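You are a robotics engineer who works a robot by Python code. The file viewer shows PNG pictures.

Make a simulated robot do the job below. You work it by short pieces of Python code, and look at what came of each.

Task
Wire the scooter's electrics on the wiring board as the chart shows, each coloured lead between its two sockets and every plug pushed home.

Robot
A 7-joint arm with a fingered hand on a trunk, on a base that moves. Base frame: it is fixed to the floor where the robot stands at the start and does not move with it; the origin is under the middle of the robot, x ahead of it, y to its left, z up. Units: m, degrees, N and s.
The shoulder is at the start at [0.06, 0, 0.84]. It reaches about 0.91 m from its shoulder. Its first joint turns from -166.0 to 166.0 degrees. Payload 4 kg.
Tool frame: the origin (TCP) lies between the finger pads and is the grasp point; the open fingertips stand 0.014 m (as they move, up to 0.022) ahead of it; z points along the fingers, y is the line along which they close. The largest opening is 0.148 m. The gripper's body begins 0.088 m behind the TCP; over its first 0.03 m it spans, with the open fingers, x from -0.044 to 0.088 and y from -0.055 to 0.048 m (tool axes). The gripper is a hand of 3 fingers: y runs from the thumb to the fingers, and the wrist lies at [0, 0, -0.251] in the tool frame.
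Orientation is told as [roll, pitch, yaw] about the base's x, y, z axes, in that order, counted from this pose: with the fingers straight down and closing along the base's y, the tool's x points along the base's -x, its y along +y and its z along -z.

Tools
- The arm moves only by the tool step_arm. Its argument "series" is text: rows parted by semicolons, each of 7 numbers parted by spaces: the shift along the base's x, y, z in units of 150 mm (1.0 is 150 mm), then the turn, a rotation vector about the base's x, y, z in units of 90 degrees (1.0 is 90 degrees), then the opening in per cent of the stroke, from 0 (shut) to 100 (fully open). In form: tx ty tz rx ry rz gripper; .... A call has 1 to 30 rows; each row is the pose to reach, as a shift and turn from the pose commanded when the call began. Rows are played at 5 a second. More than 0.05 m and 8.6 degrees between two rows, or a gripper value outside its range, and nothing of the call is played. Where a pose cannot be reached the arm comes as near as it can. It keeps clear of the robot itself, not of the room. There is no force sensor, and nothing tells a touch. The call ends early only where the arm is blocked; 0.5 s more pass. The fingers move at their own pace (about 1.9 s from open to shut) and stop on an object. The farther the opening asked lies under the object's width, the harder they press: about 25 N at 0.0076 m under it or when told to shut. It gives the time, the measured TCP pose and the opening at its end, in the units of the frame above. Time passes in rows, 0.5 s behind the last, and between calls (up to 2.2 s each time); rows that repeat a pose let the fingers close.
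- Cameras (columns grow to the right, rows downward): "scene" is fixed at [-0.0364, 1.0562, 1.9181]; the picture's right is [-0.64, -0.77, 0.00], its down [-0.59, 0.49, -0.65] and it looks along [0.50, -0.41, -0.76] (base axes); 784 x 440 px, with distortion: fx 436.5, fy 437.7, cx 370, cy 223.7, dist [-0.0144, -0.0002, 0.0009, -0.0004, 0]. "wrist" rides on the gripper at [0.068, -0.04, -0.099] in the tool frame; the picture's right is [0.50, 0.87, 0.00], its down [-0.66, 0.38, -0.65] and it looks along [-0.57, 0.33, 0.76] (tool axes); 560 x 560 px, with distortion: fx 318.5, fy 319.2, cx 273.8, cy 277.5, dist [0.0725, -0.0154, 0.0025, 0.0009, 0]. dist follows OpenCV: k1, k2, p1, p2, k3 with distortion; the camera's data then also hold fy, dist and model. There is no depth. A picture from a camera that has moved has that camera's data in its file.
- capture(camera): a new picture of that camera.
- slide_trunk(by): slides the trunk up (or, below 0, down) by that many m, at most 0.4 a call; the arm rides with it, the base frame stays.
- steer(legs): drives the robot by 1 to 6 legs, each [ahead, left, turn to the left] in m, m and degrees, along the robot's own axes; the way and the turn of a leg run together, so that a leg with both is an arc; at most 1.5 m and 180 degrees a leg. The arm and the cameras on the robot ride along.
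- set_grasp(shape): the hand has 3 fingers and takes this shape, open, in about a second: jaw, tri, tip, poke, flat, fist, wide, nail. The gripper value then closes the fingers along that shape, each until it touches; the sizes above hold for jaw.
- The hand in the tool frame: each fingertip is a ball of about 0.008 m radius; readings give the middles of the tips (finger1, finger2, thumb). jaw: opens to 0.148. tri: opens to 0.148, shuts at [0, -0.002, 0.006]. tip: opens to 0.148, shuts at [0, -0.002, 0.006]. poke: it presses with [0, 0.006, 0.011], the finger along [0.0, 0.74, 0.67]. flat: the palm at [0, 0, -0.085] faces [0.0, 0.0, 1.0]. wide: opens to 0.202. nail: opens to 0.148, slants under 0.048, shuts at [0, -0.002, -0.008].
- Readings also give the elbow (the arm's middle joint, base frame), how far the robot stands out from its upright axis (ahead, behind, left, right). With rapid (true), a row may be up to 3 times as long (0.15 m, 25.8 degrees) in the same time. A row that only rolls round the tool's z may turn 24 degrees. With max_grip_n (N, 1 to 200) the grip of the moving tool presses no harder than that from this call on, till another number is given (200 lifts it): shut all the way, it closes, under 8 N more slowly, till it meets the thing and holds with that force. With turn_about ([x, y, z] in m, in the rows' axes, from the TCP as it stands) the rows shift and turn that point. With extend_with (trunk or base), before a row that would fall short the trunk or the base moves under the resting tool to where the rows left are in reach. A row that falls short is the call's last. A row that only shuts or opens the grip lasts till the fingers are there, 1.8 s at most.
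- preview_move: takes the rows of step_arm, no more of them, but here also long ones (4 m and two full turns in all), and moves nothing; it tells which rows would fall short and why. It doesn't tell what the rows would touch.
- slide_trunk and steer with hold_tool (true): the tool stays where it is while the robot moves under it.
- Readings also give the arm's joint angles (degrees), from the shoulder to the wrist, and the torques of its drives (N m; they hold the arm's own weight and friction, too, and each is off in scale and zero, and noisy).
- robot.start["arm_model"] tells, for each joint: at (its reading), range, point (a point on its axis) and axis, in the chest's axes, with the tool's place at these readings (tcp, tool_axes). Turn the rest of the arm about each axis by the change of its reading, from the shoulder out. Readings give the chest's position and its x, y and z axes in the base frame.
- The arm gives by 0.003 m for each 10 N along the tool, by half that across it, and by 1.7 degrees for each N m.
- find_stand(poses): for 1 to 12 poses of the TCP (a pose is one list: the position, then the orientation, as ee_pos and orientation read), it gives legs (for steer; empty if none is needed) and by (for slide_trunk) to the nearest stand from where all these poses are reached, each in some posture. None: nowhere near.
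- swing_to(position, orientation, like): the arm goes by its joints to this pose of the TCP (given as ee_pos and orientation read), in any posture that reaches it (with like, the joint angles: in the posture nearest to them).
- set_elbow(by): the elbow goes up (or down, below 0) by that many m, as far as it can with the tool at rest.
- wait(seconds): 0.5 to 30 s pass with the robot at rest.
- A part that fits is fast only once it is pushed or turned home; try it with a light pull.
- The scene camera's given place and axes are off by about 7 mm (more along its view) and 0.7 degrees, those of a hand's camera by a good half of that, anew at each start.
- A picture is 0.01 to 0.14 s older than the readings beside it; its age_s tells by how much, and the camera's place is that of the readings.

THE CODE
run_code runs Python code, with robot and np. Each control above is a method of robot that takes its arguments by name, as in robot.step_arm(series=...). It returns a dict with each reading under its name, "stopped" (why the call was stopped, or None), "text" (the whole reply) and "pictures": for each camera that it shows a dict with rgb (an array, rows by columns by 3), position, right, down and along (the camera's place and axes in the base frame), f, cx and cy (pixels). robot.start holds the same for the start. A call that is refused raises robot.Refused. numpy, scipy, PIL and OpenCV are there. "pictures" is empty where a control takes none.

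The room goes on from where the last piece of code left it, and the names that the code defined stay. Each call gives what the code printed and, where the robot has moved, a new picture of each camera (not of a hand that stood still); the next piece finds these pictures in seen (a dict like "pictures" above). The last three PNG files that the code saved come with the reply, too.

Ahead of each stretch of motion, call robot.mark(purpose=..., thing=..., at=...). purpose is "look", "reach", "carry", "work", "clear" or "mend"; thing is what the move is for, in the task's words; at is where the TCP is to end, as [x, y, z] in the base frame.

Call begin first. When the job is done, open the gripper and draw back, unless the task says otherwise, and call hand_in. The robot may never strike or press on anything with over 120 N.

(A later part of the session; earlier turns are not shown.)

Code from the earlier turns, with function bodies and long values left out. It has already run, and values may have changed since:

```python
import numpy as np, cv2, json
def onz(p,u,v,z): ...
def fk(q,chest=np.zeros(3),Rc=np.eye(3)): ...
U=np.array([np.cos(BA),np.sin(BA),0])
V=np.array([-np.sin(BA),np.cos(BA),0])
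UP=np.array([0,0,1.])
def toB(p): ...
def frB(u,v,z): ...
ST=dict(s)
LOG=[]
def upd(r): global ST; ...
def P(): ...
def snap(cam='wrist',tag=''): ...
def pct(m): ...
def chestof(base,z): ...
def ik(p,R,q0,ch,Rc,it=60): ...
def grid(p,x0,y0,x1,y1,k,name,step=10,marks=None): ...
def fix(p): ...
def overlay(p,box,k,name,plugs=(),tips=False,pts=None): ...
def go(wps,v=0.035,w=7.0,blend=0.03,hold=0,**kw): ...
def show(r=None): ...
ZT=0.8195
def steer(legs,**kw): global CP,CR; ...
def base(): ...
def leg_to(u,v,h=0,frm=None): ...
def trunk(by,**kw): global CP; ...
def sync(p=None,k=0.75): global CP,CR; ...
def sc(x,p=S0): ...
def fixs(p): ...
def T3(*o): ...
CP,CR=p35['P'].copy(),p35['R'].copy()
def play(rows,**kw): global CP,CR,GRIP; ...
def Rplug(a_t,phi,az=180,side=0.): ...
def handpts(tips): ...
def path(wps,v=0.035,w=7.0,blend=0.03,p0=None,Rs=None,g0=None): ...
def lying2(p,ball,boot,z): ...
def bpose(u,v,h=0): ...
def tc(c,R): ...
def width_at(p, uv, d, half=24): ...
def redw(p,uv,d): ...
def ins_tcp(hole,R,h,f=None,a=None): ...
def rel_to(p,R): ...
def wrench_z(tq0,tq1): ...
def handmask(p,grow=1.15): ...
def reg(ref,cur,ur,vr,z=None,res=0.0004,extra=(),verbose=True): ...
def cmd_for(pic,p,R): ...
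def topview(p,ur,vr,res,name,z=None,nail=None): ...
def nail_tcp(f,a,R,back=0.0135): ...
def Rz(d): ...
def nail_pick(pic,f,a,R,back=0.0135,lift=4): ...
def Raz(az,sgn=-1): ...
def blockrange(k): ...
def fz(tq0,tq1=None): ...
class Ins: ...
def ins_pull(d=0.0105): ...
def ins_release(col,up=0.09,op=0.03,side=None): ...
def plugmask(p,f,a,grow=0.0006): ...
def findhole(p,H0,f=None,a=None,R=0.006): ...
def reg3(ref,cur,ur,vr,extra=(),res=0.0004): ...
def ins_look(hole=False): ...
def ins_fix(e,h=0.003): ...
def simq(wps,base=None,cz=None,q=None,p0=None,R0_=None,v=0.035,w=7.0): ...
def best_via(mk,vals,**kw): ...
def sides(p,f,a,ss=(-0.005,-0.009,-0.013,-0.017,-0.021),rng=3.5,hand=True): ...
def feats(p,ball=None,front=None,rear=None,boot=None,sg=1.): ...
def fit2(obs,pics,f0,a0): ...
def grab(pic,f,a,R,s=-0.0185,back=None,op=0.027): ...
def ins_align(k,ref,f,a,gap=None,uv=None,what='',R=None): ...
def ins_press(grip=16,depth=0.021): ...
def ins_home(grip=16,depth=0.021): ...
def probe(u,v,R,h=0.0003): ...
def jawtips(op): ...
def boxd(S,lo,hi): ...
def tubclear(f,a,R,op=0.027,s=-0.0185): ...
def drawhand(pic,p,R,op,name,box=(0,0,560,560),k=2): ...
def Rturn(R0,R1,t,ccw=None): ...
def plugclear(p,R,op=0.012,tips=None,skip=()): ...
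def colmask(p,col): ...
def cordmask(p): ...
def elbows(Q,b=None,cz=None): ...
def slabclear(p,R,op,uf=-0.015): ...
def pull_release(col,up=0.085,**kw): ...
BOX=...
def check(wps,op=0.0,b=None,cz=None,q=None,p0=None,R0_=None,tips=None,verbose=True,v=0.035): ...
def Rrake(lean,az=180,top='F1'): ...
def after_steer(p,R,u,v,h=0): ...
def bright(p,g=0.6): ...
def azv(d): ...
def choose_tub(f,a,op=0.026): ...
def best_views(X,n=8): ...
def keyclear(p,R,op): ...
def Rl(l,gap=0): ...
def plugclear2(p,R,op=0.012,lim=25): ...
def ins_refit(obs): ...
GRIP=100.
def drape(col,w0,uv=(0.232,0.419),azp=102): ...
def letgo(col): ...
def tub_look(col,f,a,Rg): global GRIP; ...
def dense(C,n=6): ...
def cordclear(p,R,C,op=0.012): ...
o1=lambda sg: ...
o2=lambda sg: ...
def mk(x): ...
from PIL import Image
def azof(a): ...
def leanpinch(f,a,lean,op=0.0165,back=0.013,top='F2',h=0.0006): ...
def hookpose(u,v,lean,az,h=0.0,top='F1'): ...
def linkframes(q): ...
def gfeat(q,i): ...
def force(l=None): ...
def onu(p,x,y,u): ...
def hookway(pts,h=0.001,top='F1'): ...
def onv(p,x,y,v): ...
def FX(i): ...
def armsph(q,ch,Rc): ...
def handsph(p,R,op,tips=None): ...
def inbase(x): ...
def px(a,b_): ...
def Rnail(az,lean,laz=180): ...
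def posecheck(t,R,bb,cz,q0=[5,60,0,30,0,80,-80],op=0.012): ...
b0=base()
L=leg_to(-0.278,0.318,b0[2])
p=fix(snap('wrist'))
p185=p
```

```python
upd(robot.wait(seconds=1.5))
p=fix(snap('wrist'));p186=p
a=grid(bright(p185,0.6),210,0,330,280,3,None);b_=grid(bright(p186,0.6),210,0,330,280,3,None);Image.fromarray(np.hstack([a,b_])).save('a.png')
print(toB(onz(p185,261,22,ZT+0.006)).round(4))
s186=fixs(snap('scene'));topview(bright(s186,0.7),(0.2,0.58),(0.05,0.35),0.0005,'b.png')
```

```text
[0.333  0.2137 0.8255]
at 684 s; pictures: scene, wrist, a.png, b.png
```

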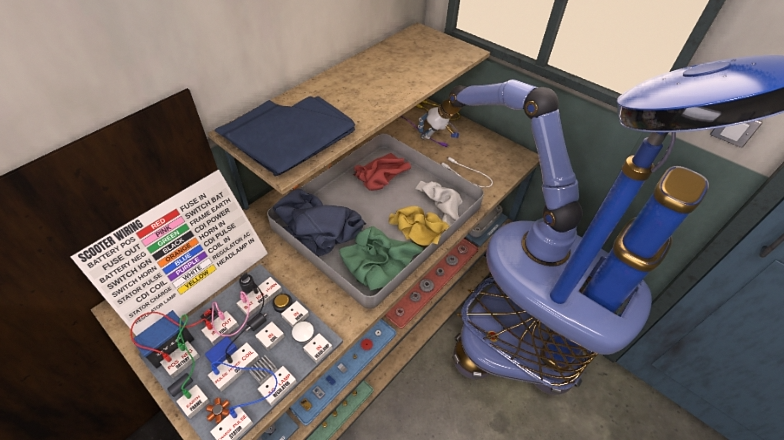

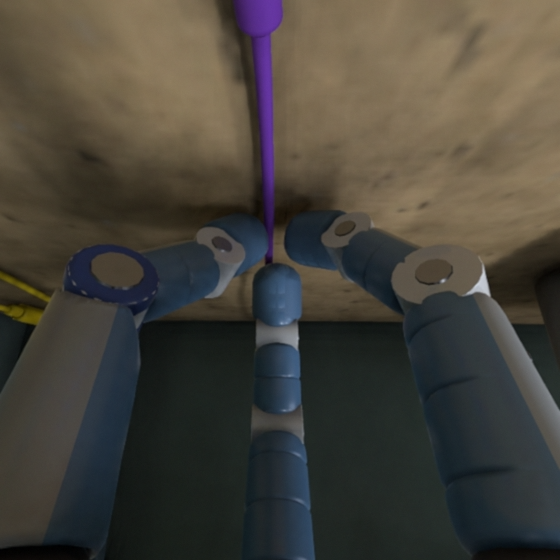

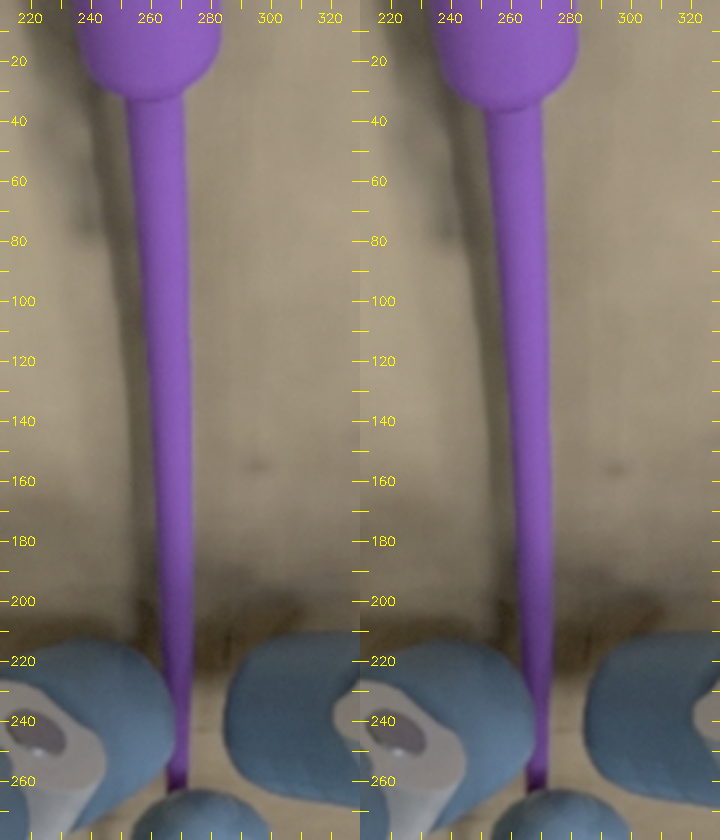

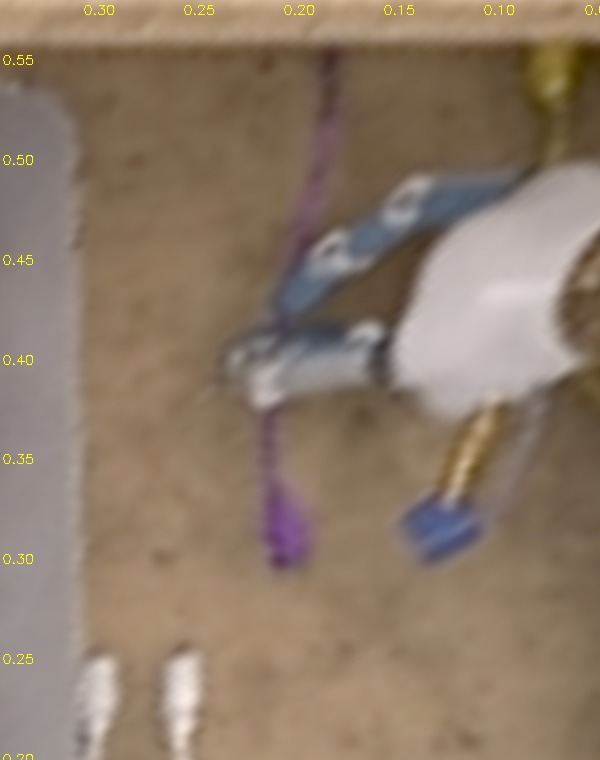

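```python
sync(p)
Rn=Rnail(182,20)
w=[(CP+0.018*UP-0.015*U,None,None),(frB(0.35,0.216,0.876),Rturn(CR,Rn,0.5),None),(frB(0.298,0.212,0.888),Rn,None)]
Q,e,m=check(w,0.009)
assert m['shelf'][0]>0.012
robot.mark(purpose='reach',thing='purple lead plug',at=list(map(float,frB(0.315,0.21,ZT))))
go(w,v=0.025,blend=0.01)
upd(robot.set_grasp(shape='nail'));GRIP=100.;show()
p=fix(snap('wrist'));p187=p
```

```text
rows 8 ik err 0.0002 q end [  31.   18.   18.   98.   -2.   45. -104.] travel 82 max|q| [ 31.  32.  18.  98.   3.  45. 104.] min q4 88.0 
  clear mm {'shelf': (12, 3, 3), 'bench': (13, 0, 2)}
t 687.4 stopped None B [0.2976 0.2111 0.8888] ori [-0.5, -20.0, 8.4] open 0.138 meas-cmd mm [-0.3 -0.9  0.8] [ 0.2  0.  -0.1]
  q [31.4, 18.4, 18.1, 98.3, -1.4, 44.6, -104.2] tq [0.27, -9.03, 1.27, -7.04, 0.06, -0.5, -0.01] chest z 0.923
  tips [[69.1, 39.4, 7.6], [-69.1, 40.0, 7.0], [0.6, -77.7, 7.1]]
at 688 s; pictures: scene, wrist
```

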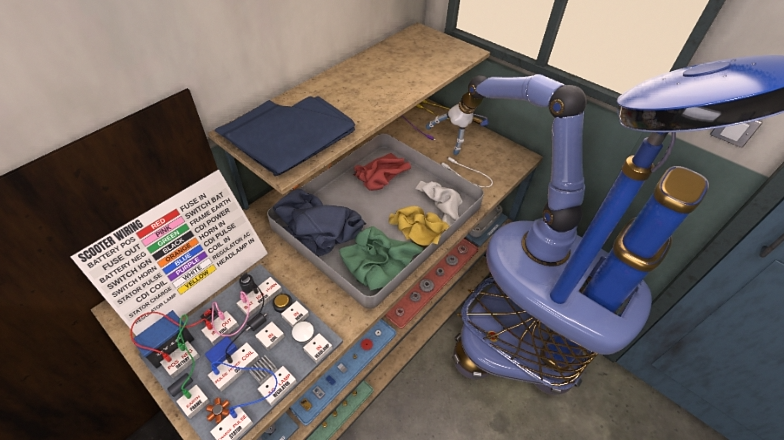

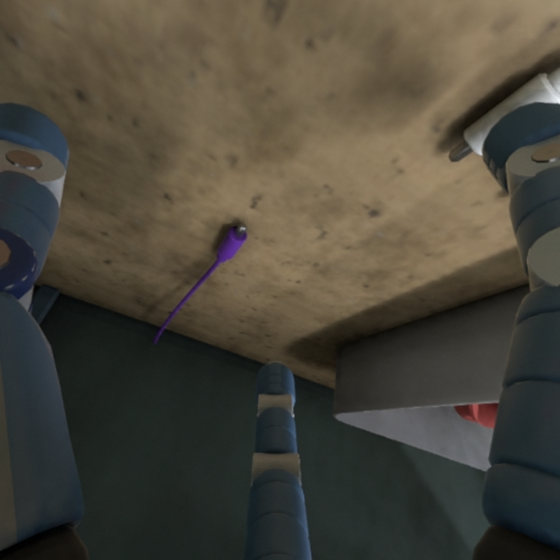

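```python
p=fix(snap('wrist'));p188=p;s188=fixs(snap('scene'))
a=grid(bright(p187,0.6),140,210,270,360,5,None);b_=grid(bright(p188,0.6),140,210,270,360,5,None);Image.fromarray(np.hstack([a,b_])).save('a.png')
topview(bright(s188,0.7),(0.2,0.58),(0.05,0.35),0.0005,'b.png')
print(toB(onz(p187,243,230,ZT+0.006)).round(4))
```

```text
[0.3636 0.2121 0.8255]
at 689 s; pictures: a.png, b.png
```

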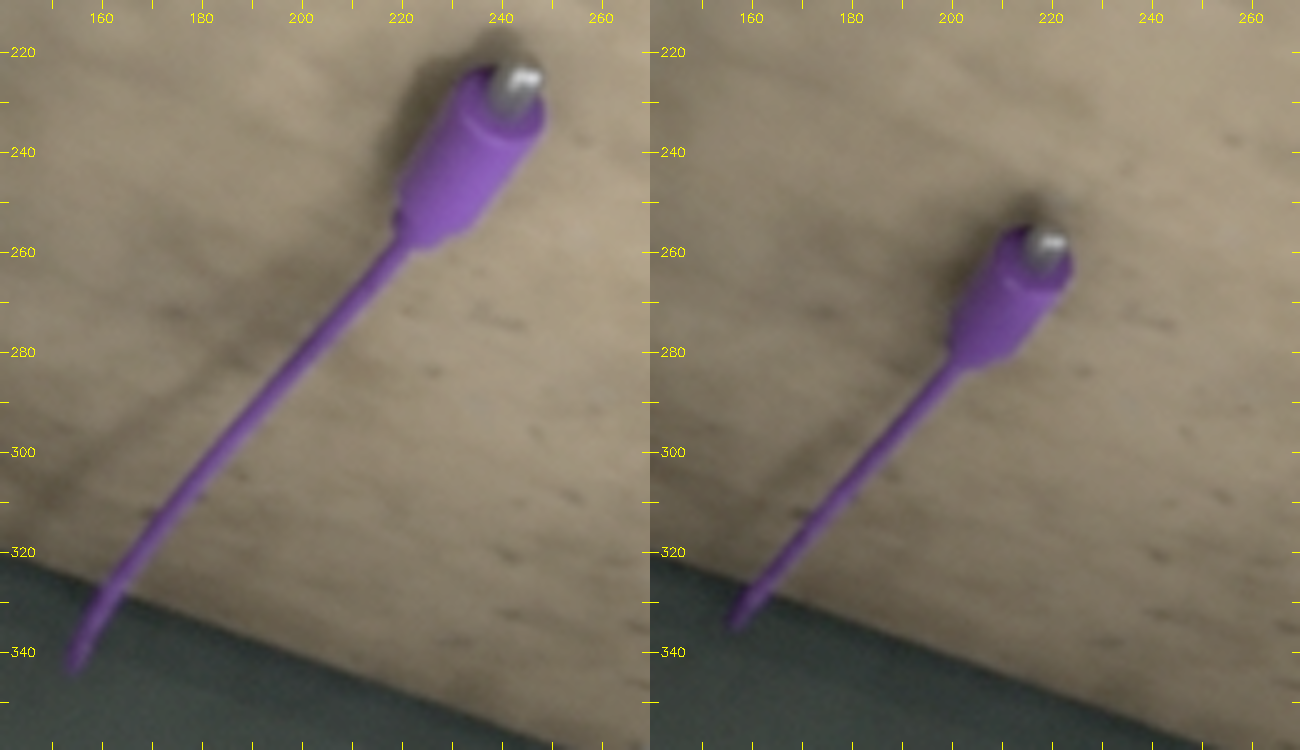

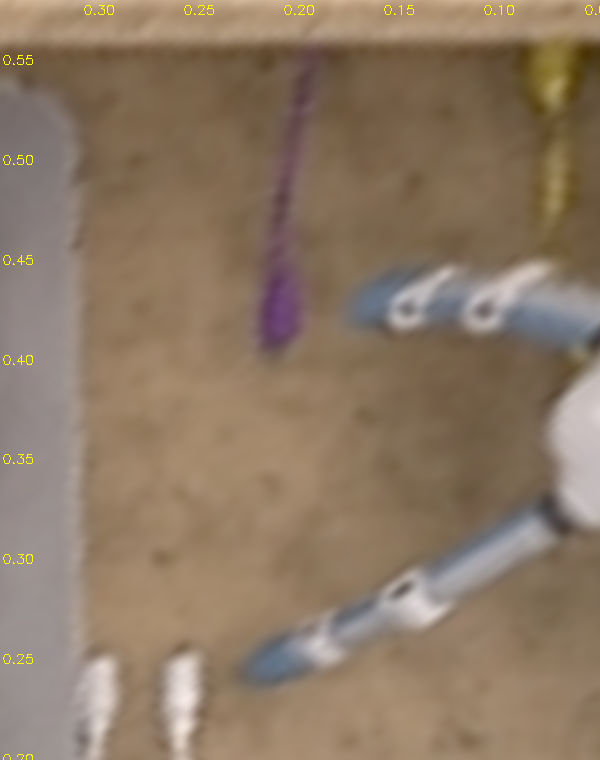

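```python
def nailtips(op):
    r=0.008+op/2
    return np.array([[r*np.cos(np.radians(z)),r*np.sin(np.radians(z)),-0.006] for z in (30,150,-90)])
def prof(w,op=0.032,**kw):
    ch,Rc=chestof(ST['robot x, y, heading'],ST['chest position'][2]);Q,e=simq(w,**kw);rows=path(w,p0=kw.get('p0',CP),Rs=kw.get('R0_',CR),v=kw.get('v',0.035))
    o=[]
    for (t,R,g),q in zip(rows,Q[1:]):
        S=np.r_[handsph(t,R,op,nailtips(op)),armsph(q,ch,Rc)];o.append((round(boxd(S,*BOX['shelf']).min()*1e3),round(boxd(S,*BOX['bench']).min()*1e3),int(q[3])))
    print('e',round(e,4),Q[-1].round(0),o)
for l1,l2,z in ((32,30,0.85),(38,32,0.853),(42,36,0.855),(42,25,0.85)):
    w=[(frB(0.35,0.213,0.868),Rnail(180,l1-5,172),pct(0.032)),(frB(0.42,0.215,z+0.004),Rnail(178,l1,170),None),(frB(0.458,0.216,z-0.004),Rnail(178,l2-8,170),None),(frB(0.462,0.216,0.842),Rnail(178,11,170),None)]
    prof(w)
```

```text
e 0.0001 [ 13.  64.  12.  23. -11.  82. -95.] [(25, 54, 97), (22, 44, 97), (21, 33, 94), (24, 25, 90), (16, 19, 81), (2, 16, 67), (-2, 15, 49), (9, 15, 34), (13, 15, 23)]
e 0.0001 [ 13.  64.  11.  23. -11.  82. -95.] [(30, 54, 99), (36, 45, 100), (42, 34, 101), (43, 26, 97), (34, 21, 91), (16, 18, 80), (2, 17, 65), (-2, 16, 49), (8, 15, 34), (13, 15, 23)]
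e 0.0001 [ 13.  64.  10.  23. -10.  82. -95.] [(31, 55, 99), (40, 47, 101), (55, 37, 104), (59, 29, 104), (55, 23, 99), (37, 20, 90), (13, 18, 77), (2, 17, 64), (-2, 16, 49), (8, 15, 34), (13, 15, 23)]
e 0.0002 [ 13.  64.  10.  23. -10.  82. -95.] [(31, 55, 99), (40, 47, 101), (55, 36, 104), (60, 27, 104), (59, 20, 99), (42, 16, 92), (20, 16, 81), (2, 16, 68), (-4, 16, 51), (7, 16, 35), (13, 15, 23)]
at 689 s; pictures: none, as the robot has not moved
```

```python
def swivel(q,dz,ch,Rc,sgn=None):
    q=np.array(q,float);x0,R0,pts,axs=fk(q,ch,Rc);z0=pts[3][2];n0=None
    for it in range(600):
        x,Rx,pts,axs=fk(q,ch,Rc)
        if (pts[3][2]-z0-dz)*np.sign(dz)>=0: break
        J=np.array([np.r_[np.cross(axs[i],x-pts[i]),axs[i]] for i in range(7)]).T;n=np.linalg.svd(J)[2][-1]
        de=sum(n[i]*np.cross(axs[i],pts[3]-pts[i]) for i in range(3))
        if n0 is None: n=n*(np.sign(de[2]*dz) if sgn is None else np.sign(de@V)*sgn)
        else: n=n*np.sign(n@n0)
        n0=n;q=q+n*1.0;q,e,_=ik(x0,R0,q,ch,Rc)
    return q,toB(pts[3]).round(3)
ch,Rc=chestof(ST['robot x, y, heading'],ST['chest position'][2]);print(toB(ST['elbow']),toB(fk(np.array(ST['joint angles']),ch,Rc)[2][5]))
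w=[(frB(0.36,0.213,0.858),Rnail(180,22,172),pct(0.032)),(frB(0.42,0.215,0.848),Rnail(178,18,170),None),(frB(0.462,0.216,0.842),Rnail(178,11,170),None)]
for sg in (None,1,-1):
  for dz in (-0.06,-0.1,-0.14):
    q,el=swivel(ST['joint angles'],dz,ch,Rc,sg);print(sg,dz,q.round(0),el);prof(w,q=q)
```

```text
[-0.0892  0.261   1.2312] [0.2114 0.2105 1.124 ]
None -0.06 [ 70.  41.  79.  98. -49.  58. -69.] [-0.099  0.125  1.171]
e 0.0001 [ 21.  70.  60.  23. -57.  87. -87.] [(21, 53, 97), (11, 42, 93), (7, 29, 87), (8, 22, 77), (9, 18, 60), (13, 16, 40), (13, 15, 23)]
None -0.1 [ 71.  52.  90.  98. -62.  67. -62.] [-0.09   0.087  1.13 ]
e 0.0002 [ 22.  72.  71.  23. -68.  89. -86.] [(21, 53, 97), (11, 42, 93), (7, 29, 87), (12, 22, 77), (13, 18, 60), (13, 16, 40), (13, 15, 23)]
None -0.14 [ 71.  61.  98.  98. -71.  76. -58.] [-0.077  0.063  1.089]
e 0.0002 [ 22.  73.  80.  23. -77.  91. -85.] [(21, 53, 97), (11, 42, 93), (7, 29, 87), (12, 22, 77), (13, 18, 60), (13, 16, 40), (13, 15, 23)]
1 -0.06 [ -37.   41.  -80.   98.   59.   65. -147.] [-0.018  0.436  1.171]
e 0.0001 [   0.   71.  -66.   23.   63.   88. -107.] [(21, 53, 97), (11, 42, 93), (7, 29, 87), (9, 22, 77), (11, 18, 60), (13, 16, 40), (13, 15, 23)]
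1 -0.1 [ -38.   52.  -90.   98.   70.   75. -152.] [0.009 0.465 1.13 ]
e 0.0001 [  -0.   73.  -77.   23.   73.   90. -108.] [(21, 53, 97), (11, 42, 93), (7, 29, 87), (12, 22, 77), (13, 18, 60), (13, 16, 40), (13, 15, 23)]
1 -0.14 [ -37.   61.  -98.   98.   78.   83. -154.] [0.031 0.479 1.091]
e 0.0001 [  -1.   74.  -85.   23.   81.   92. -108.] [(21, 53, 97), (11, 42, 93), (7, 29, 87), (12, 22, 77), (13, 18, 60), (13, 16, 40), (13, 15, 23)]
-1 -0.06 [ 70.  41.  79.  98. -49.  58. -69.] [-0.099  0.125  1.171]
e 0.0001 [ 21.  70.  60.  23. -57.  87. -87.] [(21, 53, 97), (11, 42, 93), (7, 29, 87), (8, 22, 77), (9, 18, 60), (13, 16, 40), (13, 15, 23)]
-1 -0.1 [ 71.  52.  90.  98. -62.  67. -62.] [-0.09   0.087  1.13 ]
e 0.0002 [ 22.  72.  71.  23. -68.  89. -86.] [(21, 53, 97), (11, 42, 93), (7, 29, 87), (12, 22, 77), (13, 18, 60), (13, 16, 40), (13, 15, 23)]
-1 -0.14 [ 71.  61.  98.  98. -71.  76. -58.] [-0.077  0.063  1.089]
e 0.0002 [ 22.  73.  80.  23. -77.  91. -85.] [(21, 53, 97), (11, 42, 93), (7, 29, 87), (12, 22, 77), (13, 18, 60), (13, 16, 40), (13, 15, 23)]
at 689 s; pictures: none, as the robot has not moved
```

```python
robot.mark(purpose='reach',thing='purple lead plug',at=list(map(float,frB(0.4645,0.216,ZT))))
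upd(robot.set_elbow(by=-0.07));show();print(toB(ST['elbow']))
w=[(frB(0.355,0.213,0.859),Rnail(180,28,172),pct(0.032)),(frB(0.42,0.215,0.848),Rnail(178,24,170),None)]
prof(w);Q,e,m=check(w,0.032,tips=nailtips(0.032))
assert m['shelf'][0]>0.012 and m['wallR'][0]>0.03
go(w,v=0.022,hold=2);show();print(toB(ST['elbow']))
p=fix(snap('wrist'));p189=p;grid(bright(p,0.55),130,170,330,370,5,'a.png')
```

```text
t 690.7 stopped None B [0.2977 0.211  0.8891] ori [-0.6, -20.0, 8.4] open 0.1472 meas-cmd mm [-0.2 -1.   1.1] [ 0.1  0.  -0.1]
  q [70.7, 44.4, 82.7, 98.3, -53.3, 60.5, -67.0] tq [0.12, -8.85, 7.24, -5.05, 0.0, -0.52, -0.05] chest z 0.9226
  tips [[70.9, 40.5, 6.5], [-71.3, 41.6, 6.4], [0.6, -82.2, 5.5]]
[-0.0944  0.1143  1.1609]
e 0.0 [ 47.  55.  67.  76. -64.  61. -63.] [(26, 53, 98), (25, 41, 97), (24, 28, 94), (22, 21, 86), (19, 17, 79), (19, 16, 75)]
rows 6 ik err 0.0 q end [ 47.  55.  67.  76. -64.  61. -63.] travel 111 max|q| [71. 55. 83. 98. 64. 61. 67.] min q4 76.0 
  clear mm {'shelf': (19, 4, 4), 'bench': (16, 5, 0)}
t 693.2 stopped None B [0.418  0.2144 0.8474] ori [-3.5, -23.8, 5.1] open 0.0405 meas-cmd mm [-1.9 -0.8 -0.6] [ 0. -0. -0.]
  q [47.3, 55.0, 68.0, 76.1, -64.1, 60.4, -62.6] tq [0.55, -12.22, 7.85, -4.59, -0.17, -0.49, -0.01] chest z 0.9221
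  tips [[19.6, 11.9, -8.7], [-20.0, 11.2, -8.0], [-0.2, -30.3, -7.0]]
[0.0069 0.1417 1.1049]
at 693 s; pictures: scene, wrist, a.png
```

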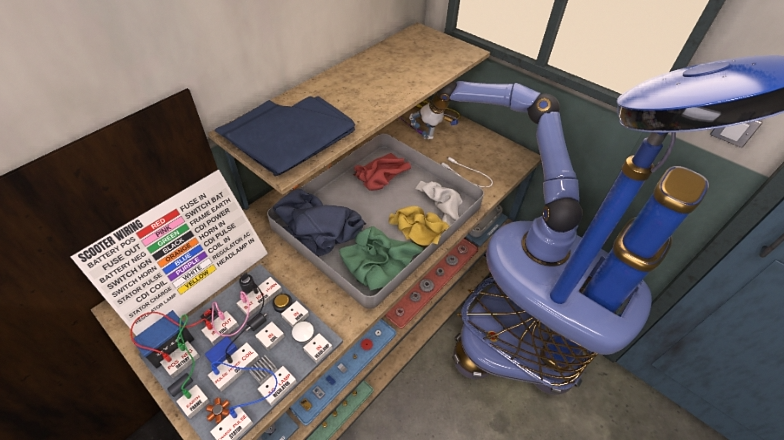

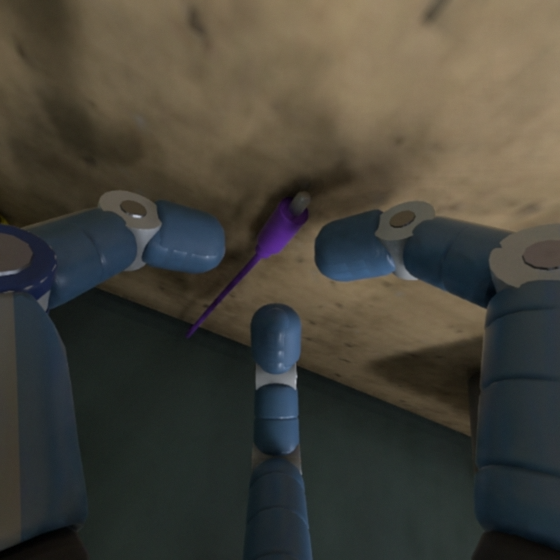

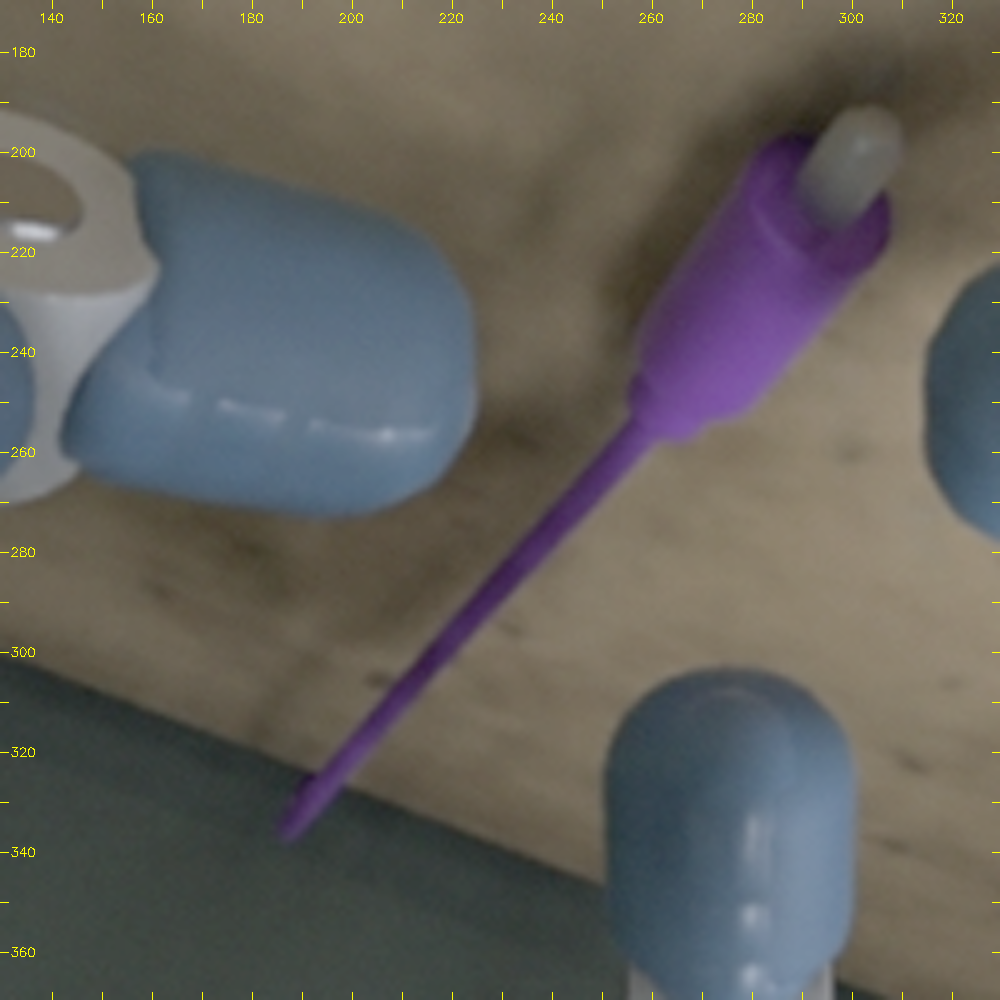

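```python
p=fix(snap('wrist'));p190=p;show()
f1,a1=lying2(p189,(302,200),(263,250),ZT+0.006);print(toB(f1),azof(a1))
overlay(bright(p,0.55),(180,150,360,330),5,'a.png',plugs=[(f1,a1)])
```

```text
t 693.2 stopped None B [0.418  0.2144 0.8474] ori [-3.5, -23.8, 5.1] open 0.0405 meas-cmd mm [-1.9 -0.8 -0.6] [ 0. -0. -0.]
  q [47.3, 55.0, 68.0, 76.1, -64.1, 60.4, -62.6] tq [0.55, -12.22, 7.85, -4.59, -0.17, -0.49, -0.01] chest z 0.9221
  tips [[19.6, 11.9, -8.7], [-20.0, 11.2, -8.0], [-0.2, -30.3, -7.0]]
length 0.0402 (0.0405)
[0.4107 0.2122 0.8255] 182.22310663590628
at 693 s; pictures: a.png
```

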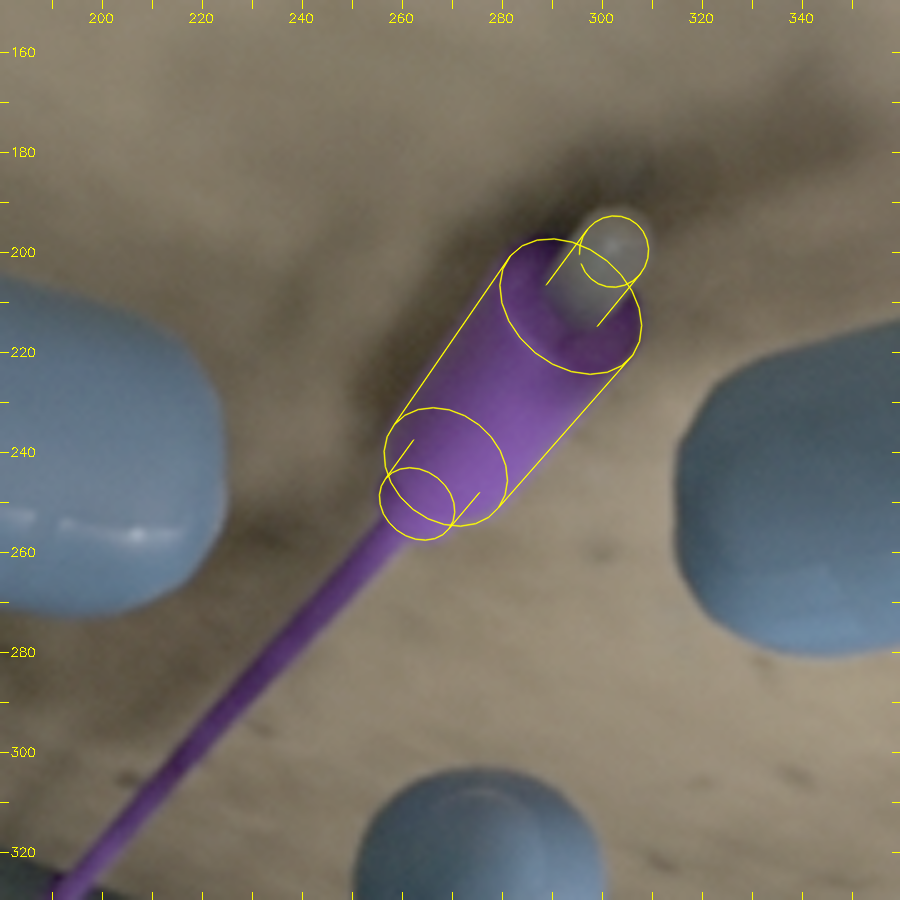

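```python
for l in LOG:
    if l.get('shape')=='nail' and l['opening']<0.02: print(l['time_s'],l['opening'],(np.array(l['fingertips'])*1e3).round(1).tolist(),round((l['ee_pos'][2]-ZT)*1e3,1))
Rn=Rnail(182,2.5,170);c=nail_tcp(f1,a1,Rn,0.014);print(toB(c))
w=[(c+0.019*UP+0.0015*V,Rnail(182,14,170),None),(c+0.012*UP+0.0015*V,Rnail(182,5,170),None),(c+0.001*V,Rn,None)]
prof(w,v=0.011)
```

```text
171.1 0.0119 [[10.3, 5.9, -8.3], [-8.8, 8.0, -8.8], [-0.4, -16.8, -7.4]] 0.7
172.2 0.0117 [[10.1, 5.4, -8.4], [-9.3, 6.1, -8.9], [0.6, -16.5, -8.0]] 32.2
175.1 0.0113 [[11.5, 6.2, -7.6], [-9.3, 6.1, -8.9], [-0.6, -15.9, -7.9]] 2.4
260.3 0.0177 [[13.0, 8.9, -8.3], [-13.1, 7.6, -8.4], [0.4, -16.0, -8.3]] 0.2
261.7 0.0165 [[12.9, 7.7, -8.5], [-12.3, 6.9, -9.2], [0.1, -16.7, -8.3]] 30.7
268.3 0.0153 [[11.7, 7.1, -8.8], [-12.1, 6.1, -9.3], [0.1, -16.7, -8.3]] 71.8
352.1 0.0167 [[13.7, 7.6, -8.3], [-13.4, 8.5, -8.1], [0.2, -15.9, -7.6]] 0.3
353.4 0.0149 [[11.8, 6.7, -9.0], [-11.1, 6.6, -8.6], [0.2, -15.9, -7.6]] 30.9
356.7 0.0137 [[11.8, 6.7, -9.0], [-11.1, 6.6, -8.6], [-0.5, -15.9, -7.3]] 73.3
455.3 0.0139 [[10.2, 6.1, -9.0], [-10.1, 7.1, -8.5], [0.6, -16.0, -9.2]] 1.4
456.6 0.0125 [[10.2, 6.1, -9.0], [-9.9, 6.0, -7.7], [0.6, -16.0, -9.2]] 32.4
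460.9 0.0123 [[10.2, 6.1, -9.0], [-9.9, 6.0, -7.7], [0.7, -15.3, -8.2]] 73.1
550.1 0.0153 [[10.7, 6.9, -8.9], [-10.5, 7.0, -9.2], [-0.1, -16.5, -7.9]] 0.7
551.2 0.0138 [[11.0, 6.0, -9.5], [-10.5, 7.0, -9.2], [-0.1, -16.5, -7.9]] 33.6
555.2 0.014 [[11.0, 6.0, -9.5], [-10.3, 5.4, -8.4], [-0.1, -16.5, -7.9]] 71.4
[0.4246 0.2177 0.8198]
e 0.0001 [ 25.  70.  64.  30. -59.  93. -88.] [(17, 15, 72), (15, 13, 65), (19, 8, 55), (22, 4, 40), (27, -1, 32), (30, -4, 29)]
at 693 s; pictures: none, as the robot has not moved
```

```python
sync(p189);off=CP-p189['P'];print(off)
w=[(c+0.019*UP+0.0015*V,Rnail(182,14,170),None),(c+0.012*UP+0.0015*V,Rnail(182,5,170),None)]
go(w,v=0.011,w=4,blend=0.004)
p=fix(snap('wrist'));p191=p;show()
overlay(bright(p,0.55),(190,170,370,350),5,'a.png',plugs=[(f1,a1)],tips=True);print('want',toB(w[-1][0]).round(4),'is',toB(p['P']).round(4))
```

```text
[0.0003 0.0002 0.0003]
t 695.2 stopped None B [0.4258 0.219  0.8321] ori [-0.9, -4.9, 8.8] open 0.0325 meas-cmd mm [ 1.2 -0.1  0.3] [0.1 0.  0.4]
  q [27.6, 67.3, 64.1, 36.2, -57.7, 89.5, -85.6] tq [0.39, -14.85, 4.88, -3.53, -0.05, -0.22, 0.02] chest z 0.9221
  tips [[19.6, 11.9, -8.7], [-20.9, 12.1, -8.7], [-0.3, -24.7, -8.1]]
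want [0.4246 0.2192 0.8318] is [0.4255 0.2185 0.8321]
at 695 s; pictures: scene, wrist, a.png
```

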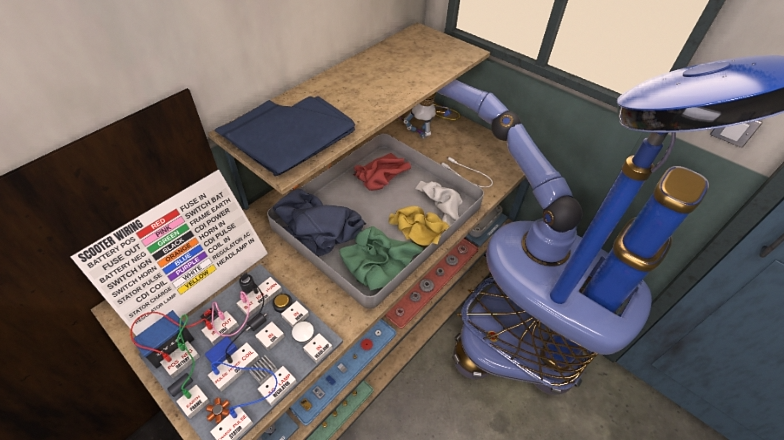

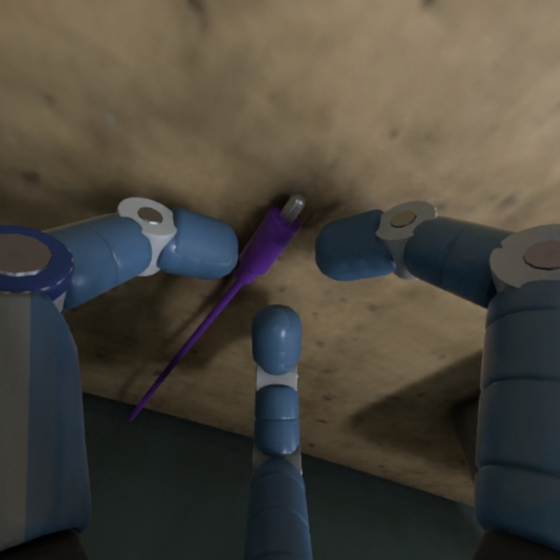

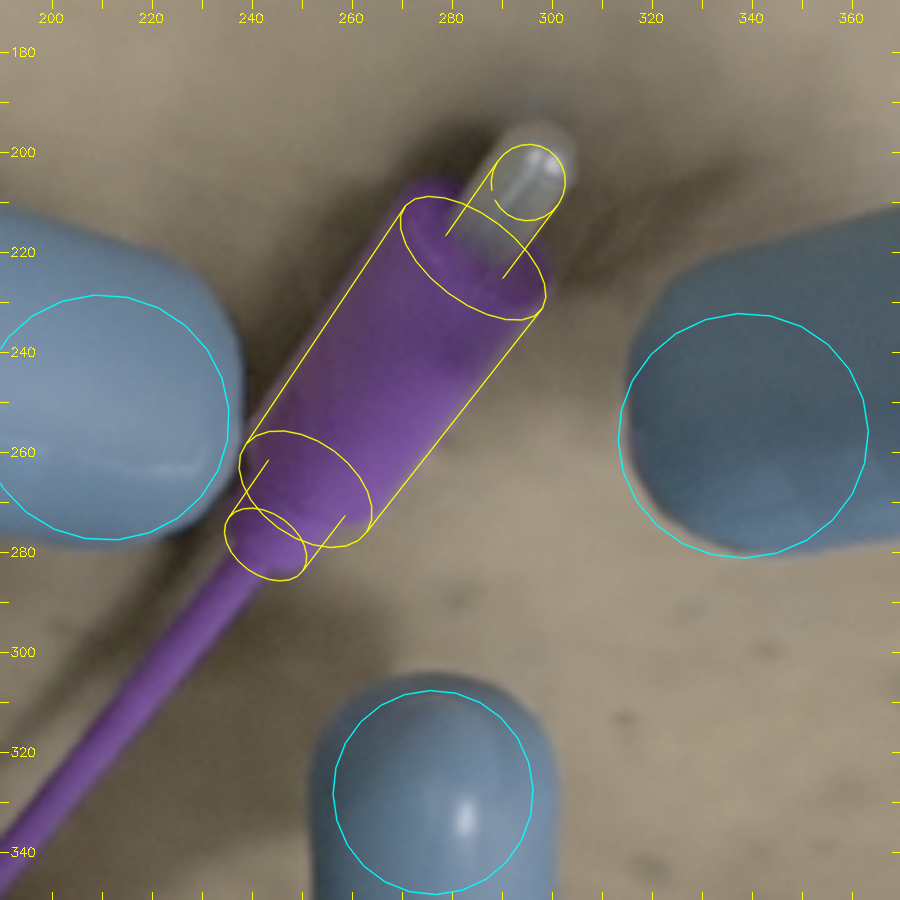

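```python
f1=f1+0.0012*a1;c=nail_tcp(f1,a1,Rn,0.014)
pc,Rc_=cmd_for(p,c,Rn)
go([(pc,Rc_,None)],v=0.008,w=3,blend=0.003,hold=1);print('down',toB(P()).round(4),'want',toB(c).round(4),force()[0])
play([(CP,CR,0.)]*2,max_grip_n=5);show()
play([(CP+UP*0.007*(i+1)+a1*0.001*i,CR,0.) for i in range(2)]);show();print(force()[0])
p=fix(snap('wrist'));p192=p;grid(bright(p,0.55),190,170,370,350,5,'a.png')
```

```text
down [0.4231 0.2198 0.8193] want [0.4234 0.2177 0.8198] [-0.4  0.3  0.9]
t 697.5 stopped None B [0.4232 0.2197 0.8189] ori [-0.5, -2.5, 8.4] open 0.0152 meas-cmd mm [ 0.7  1.4 -0.6] [ 0.1 -0.   0.3]
  q [25.5, 69.2, 63.1, 32.2, -57.5, 91.8, -86.9] tq [0.5, -14.62, 4.76, -3.35, 0.06, -0.18, 0.02] chest z 0.9221
  tips [[13.2, 8.1, -9.1], [-9.7, 6.3, -8.8], [0.2, -16.8, -7.9]]
t 698.4 stopped None B [0.4211 0.2192 0.8345] ori [-0.5, -2.5, 8.4] open 0.014 meas-cmd mm [-0.5  0.9  1. ] [ 0.1 -0.   0.3]
  q [24.1, 68.8, 62.8, 28.9, -57.3, 93.9, -88.4] tq [0.04, -14.67, 4.3, -4.12, -0.01, 0.08, -0.03] chest z 0.9221
  tips [[10.9, 6.3, -9.1], [-9.1, 6.3, -9.2], [0.2, -16.8, -7.9]]
[0.1 0.1 0.3]
at 698 s; pictures: scene, wrist, a.png
```

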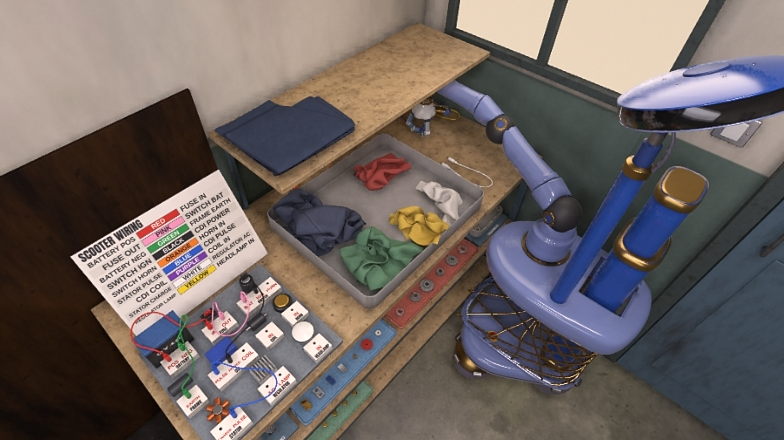

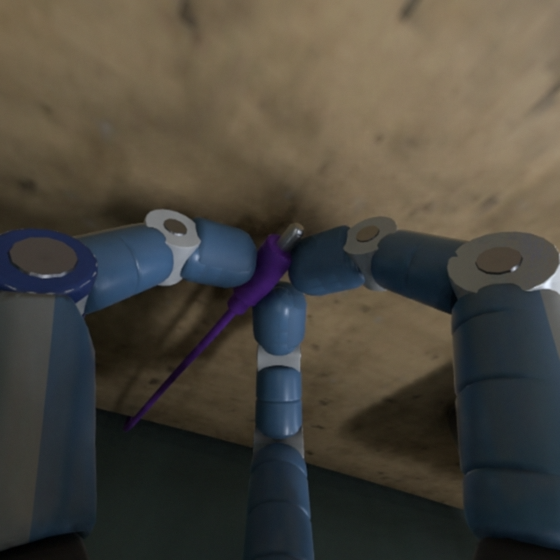

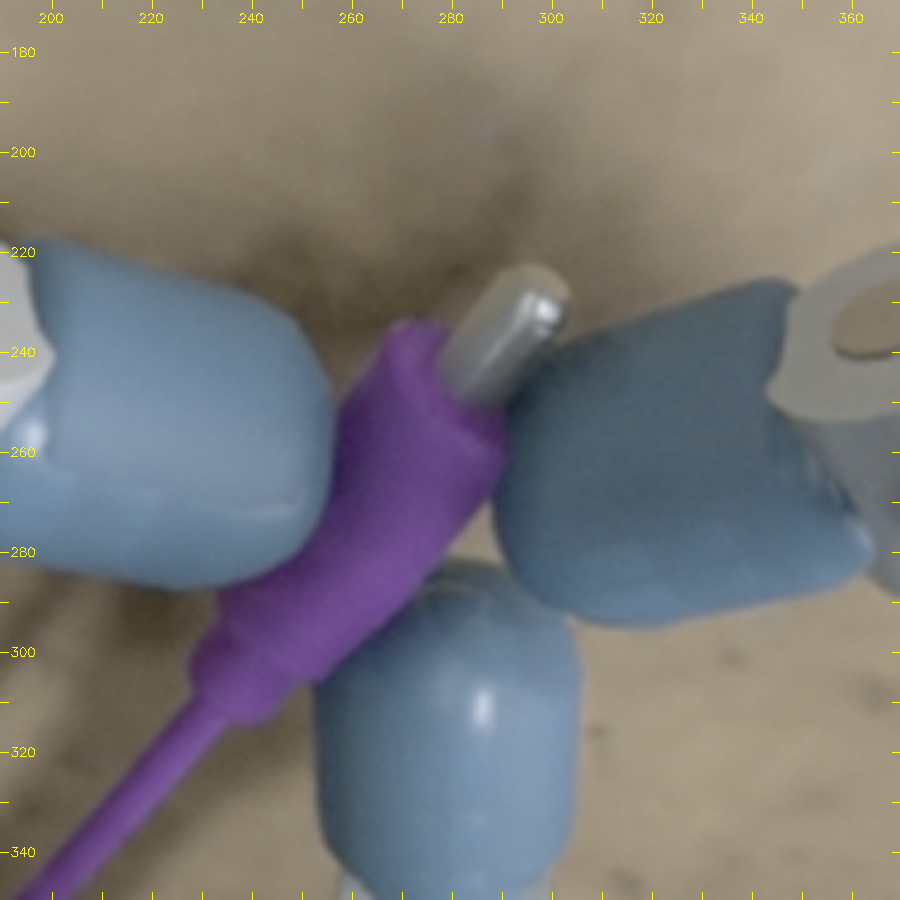

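```python
BOX['window']=((-0.9,-0.1,1.08),(0.5,0.02,2))
E=frB(0.603,0.218,ZT)
def arcp(Rr,al,v=0.225): return frB(0.603-Rr*np.cos(np.radians(al)),v,ZT+Rr*np.sin(np.radians(al)))
wA=[(frB(0.405,0.221,0.845),Rnail(182,20,175),None),(frB(0.385,0.225,0.885),Rnail(182,38,175),None)]
wB=[(frB(0.37,0.228,0.935),Rnail(182,47,175),None),(arcp(0.295,35,0.23),Rnail(182,52,175),None)]
wC=[(arcp(0.33,35,0.23),Rnail(182,50,175),None),(arcp(0.37,35,0.23),Rnail(182,45,175),None),(arcp(0.42,33,0.23),Rnail(182,35,175),None)]
ch,Rc=chestof(ST['robot x, y, heading'],ST['chest position'][2])
Q,e,m=check(wA+wB+wC,0.014,tips=nailtips(0.014),v=0.02)
for q in Q[::2]: pts=fk(q,ch,Rc)[2];print(q.round(0),toB(pts[3]).round(3),toB(pts[5]).round(3))
```

```text
rows 19 ik err 0.0001 q end [ 98.  33. 113. 102. -47.  60. -68.] travel 460 max|q| [ 98.  69. 113. 108.  72.  94.  88.] min q4 29.0 
  clear mm {'shelf': (10, 2, 4), 'bench': (11, 0, 0), 'window': (60, 4, 4)}
[ 24.  69.  63.  29. -57.  94. -88.] [0.091 0.233 1.028] [0.411 0.223 1.084]
[ 36.  62.  66.  54. -57.  80. -78.] [0.052 0.179 1.068] [0.374 0.224 1.085]
[ 50.  53.  69.  80. -60.  60. -67.] [-0.008  0.14   1.116] [0.303 0.23  1.085]
[ 60.  44.  71.  96. -67.  43. -56.] [-0.06   0.137  1.158] [0.241 0.237 1.088]
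[ 67.  36.  74. 104. -71.  33. -48.] [-0.098  0.151  1.189] [0.201 0.242 1.1  ]
[ 73.  31.  78. 107. -71.  28. -46.] [-0.126  0.165  1.208] [0.178 0.245 1.122]
[ 81.  28.  87. 108. -67.  29. -49.] [-0.151  0.171  1.218] [0.158 0.247 1.15 ]
[ 90.  29.  98. 108. -59.  36. -57.] [-0.177  0.163  1.219] [0.136 0.246 1.183]
[ 95.  32. 107. 106. -52.  48. -63.] [-0.193  0.153  1.214] [0.119 0.245 1.22 ]
[ 97.  33. 112. 103. -47.  59. -67.] [-0.2    0.148  1.212] [0.109 0.243 1.249]
at 698 s; pictures: none, as the robot has not moved
```

```python
wA=[(frB(0.412,0.221,0.835),Rnail(182,18,175),None),(frB(0.395,0.224,0.862),Rnail(182,36,175),None)]
Q,e,m=check(wA+wB,0.014,tips=nailtips(0.014),v=0.02)
assert m['shelf'][0]>0.012
robot.mark(purpose='carry',thing='purple lead (lift its far end out of the gap behind the bench)',at=list(map(float,wC[-1][0])))
go(wA+wB,v=0.02,w=5.5,blend=0.012,hold=2);show();print(*force(),toB(ST['elbow']))
p=fix(snap('wrist'));p193=p;grid(bright(p,0.55),130,40,370,350,3,'a.png')
```

```text
rows 14 ik err 0.0001 q end [ 78.  28.  83. 108. -70.  27. -46.] travel 324 max|q| [ 78.  69.  83. 108.  72.  94.  88.] min q4 29.0 
  clear mm {'shelf': (16, 2, 4), 'bench': (9, 1, 0), 'window': (60, 5, 4)}
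t 702.0 stopped None B [0.3616 0.2299 0.9879] ori [-9.1, -51.4, 12.8] open 0.0141 meas-cmd mm [ 0.2 -0.  -0.8] [-0.2  0.  -0.1]
  q [78.2, 29.7, 84.7, 107.8, -72.2, 28.7, -44.8] tq [0.46, -6.3, 5.47, -6.55, -0.28, -0.83, 0.0] chest z 0.923
  tips [[10.9, 6.3, -9.1], [-9.9, 6.6, -9.4], [0.2, -16.8, -7.9]]
[-0.5  0.1 -0.2] [ 0.07 -0.03  0.07 -0.05 -0.06 -0.11  0.01] [-0.1445  0.1668  1.2138]
at 702 s; pictures: scene, wrist, a.png
```

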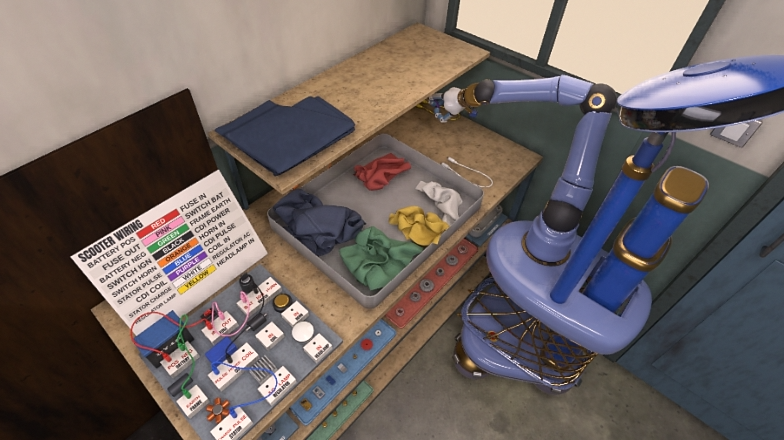

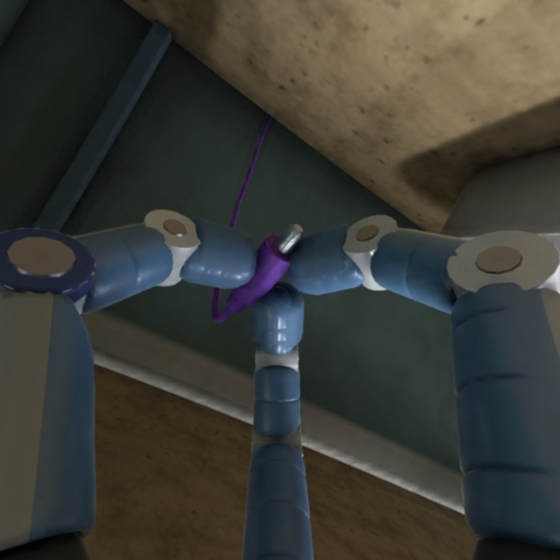

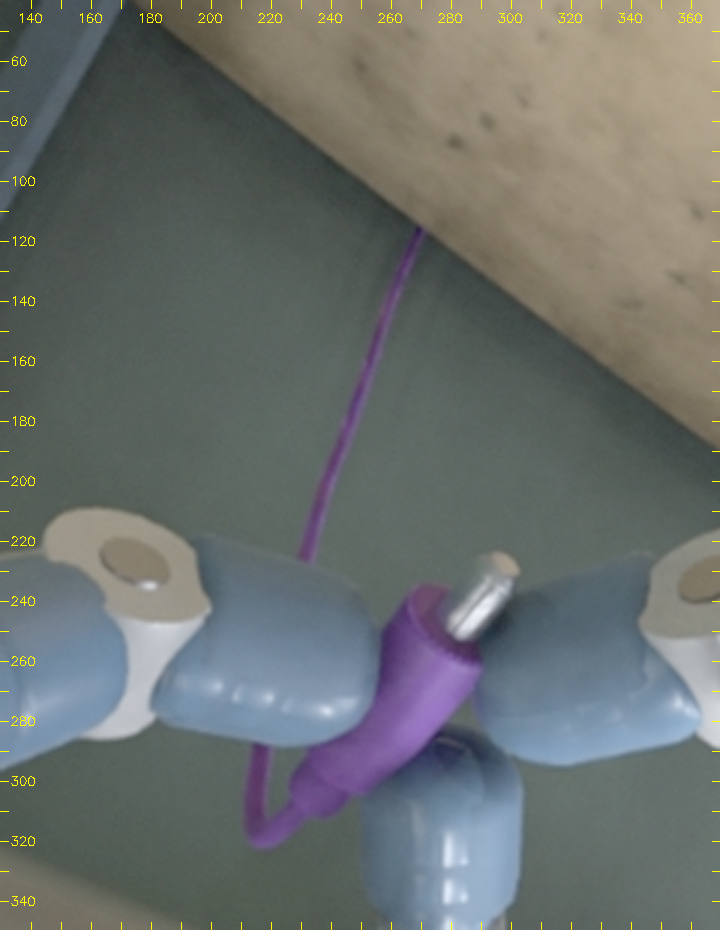

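```python
w=[(arcp(0.325,35.5,0.23),Rnail(182,51,175),None)];Q,e,m=check(w,0.014,tips=nailtips(0.014),v=0.02)
assert m['shelf'][0]>0.01
go(w,v=0.012,hold=1);print(*force())
p=fix(snap('wrist'));p194=p;grid(bright(p,0.55),160,40,340,350,3,'a.png')
```

```text
rows 3 ik err 0.0002 q end [ 87.  29.  94. 109. -66.  32. -50.] travel 33 max|q| [ 87.  30.  94. 109.  72.  32.  50.] min q4 108.0 
  clear mm {'shelf': (18, 2, 3)}
[ 0.9 -0.4 -0.9] [-0.22  0.74  0.48 -0.57  0.03  0.05 -0.06]
at 703 s; pictures: scene, wrist, a.png
```

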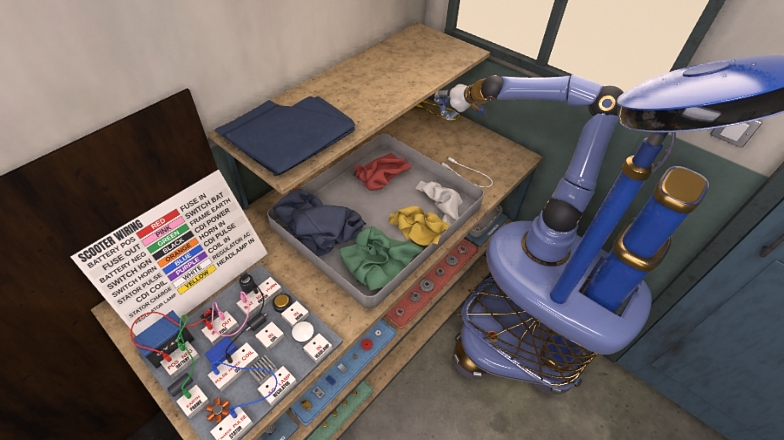

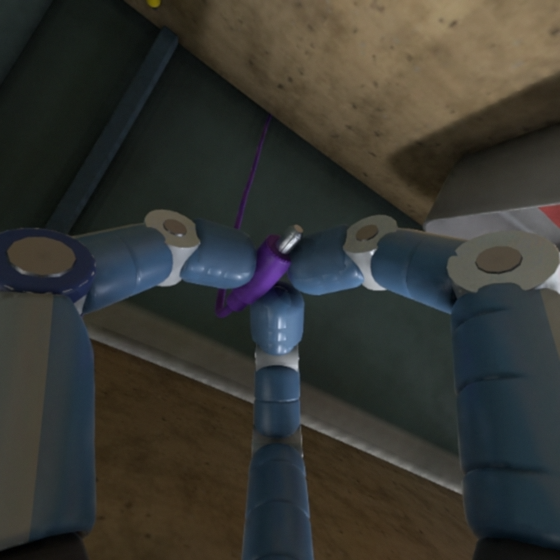

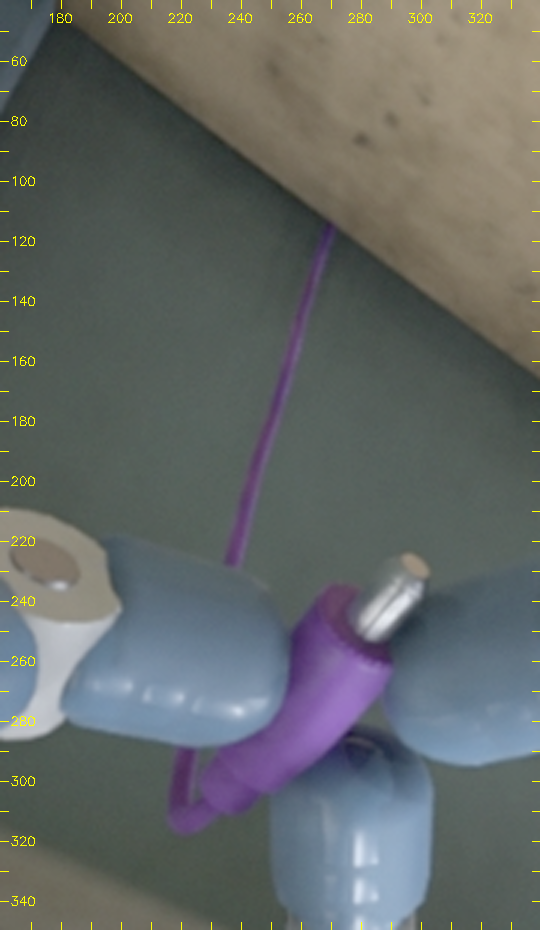

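```python
w=[(arcp(0.336,36.5,0.23),Rnail(182,52,175),None)];Q,e,m=check(w,0.014,tips=nailtips(0.014),v=0.02)
assert m['shelf'][0]>0.01
go(w,v=0.008,hold=1);print(*force(),toB(P()))
p=fix(snap('wrist'));p195=p
Image.fromarray(np.hstack([grid(bright(q,0.55),190,90,320,340,3,None) for q in (p193,p194,p195)])).save('a.png')
```

```text
rows 2 ik err 0.0001 q end [ 90.  30.  98. 110. -67.  33. -50.] travel 8 max|q| [ 90.  30.  98. 110.  67.  33.  50.] min q4 109.0 
  clear mm {'shelf': (13, 1, 3)}
[-1.2 -0.2 -0.1] [-0.45  0.18  0.12 -0.65 -0.05 -0.05  0.  ] [0.3315 0.2303 1.02  ]
at 706 s; pictures: scene, wrist, a.png
```

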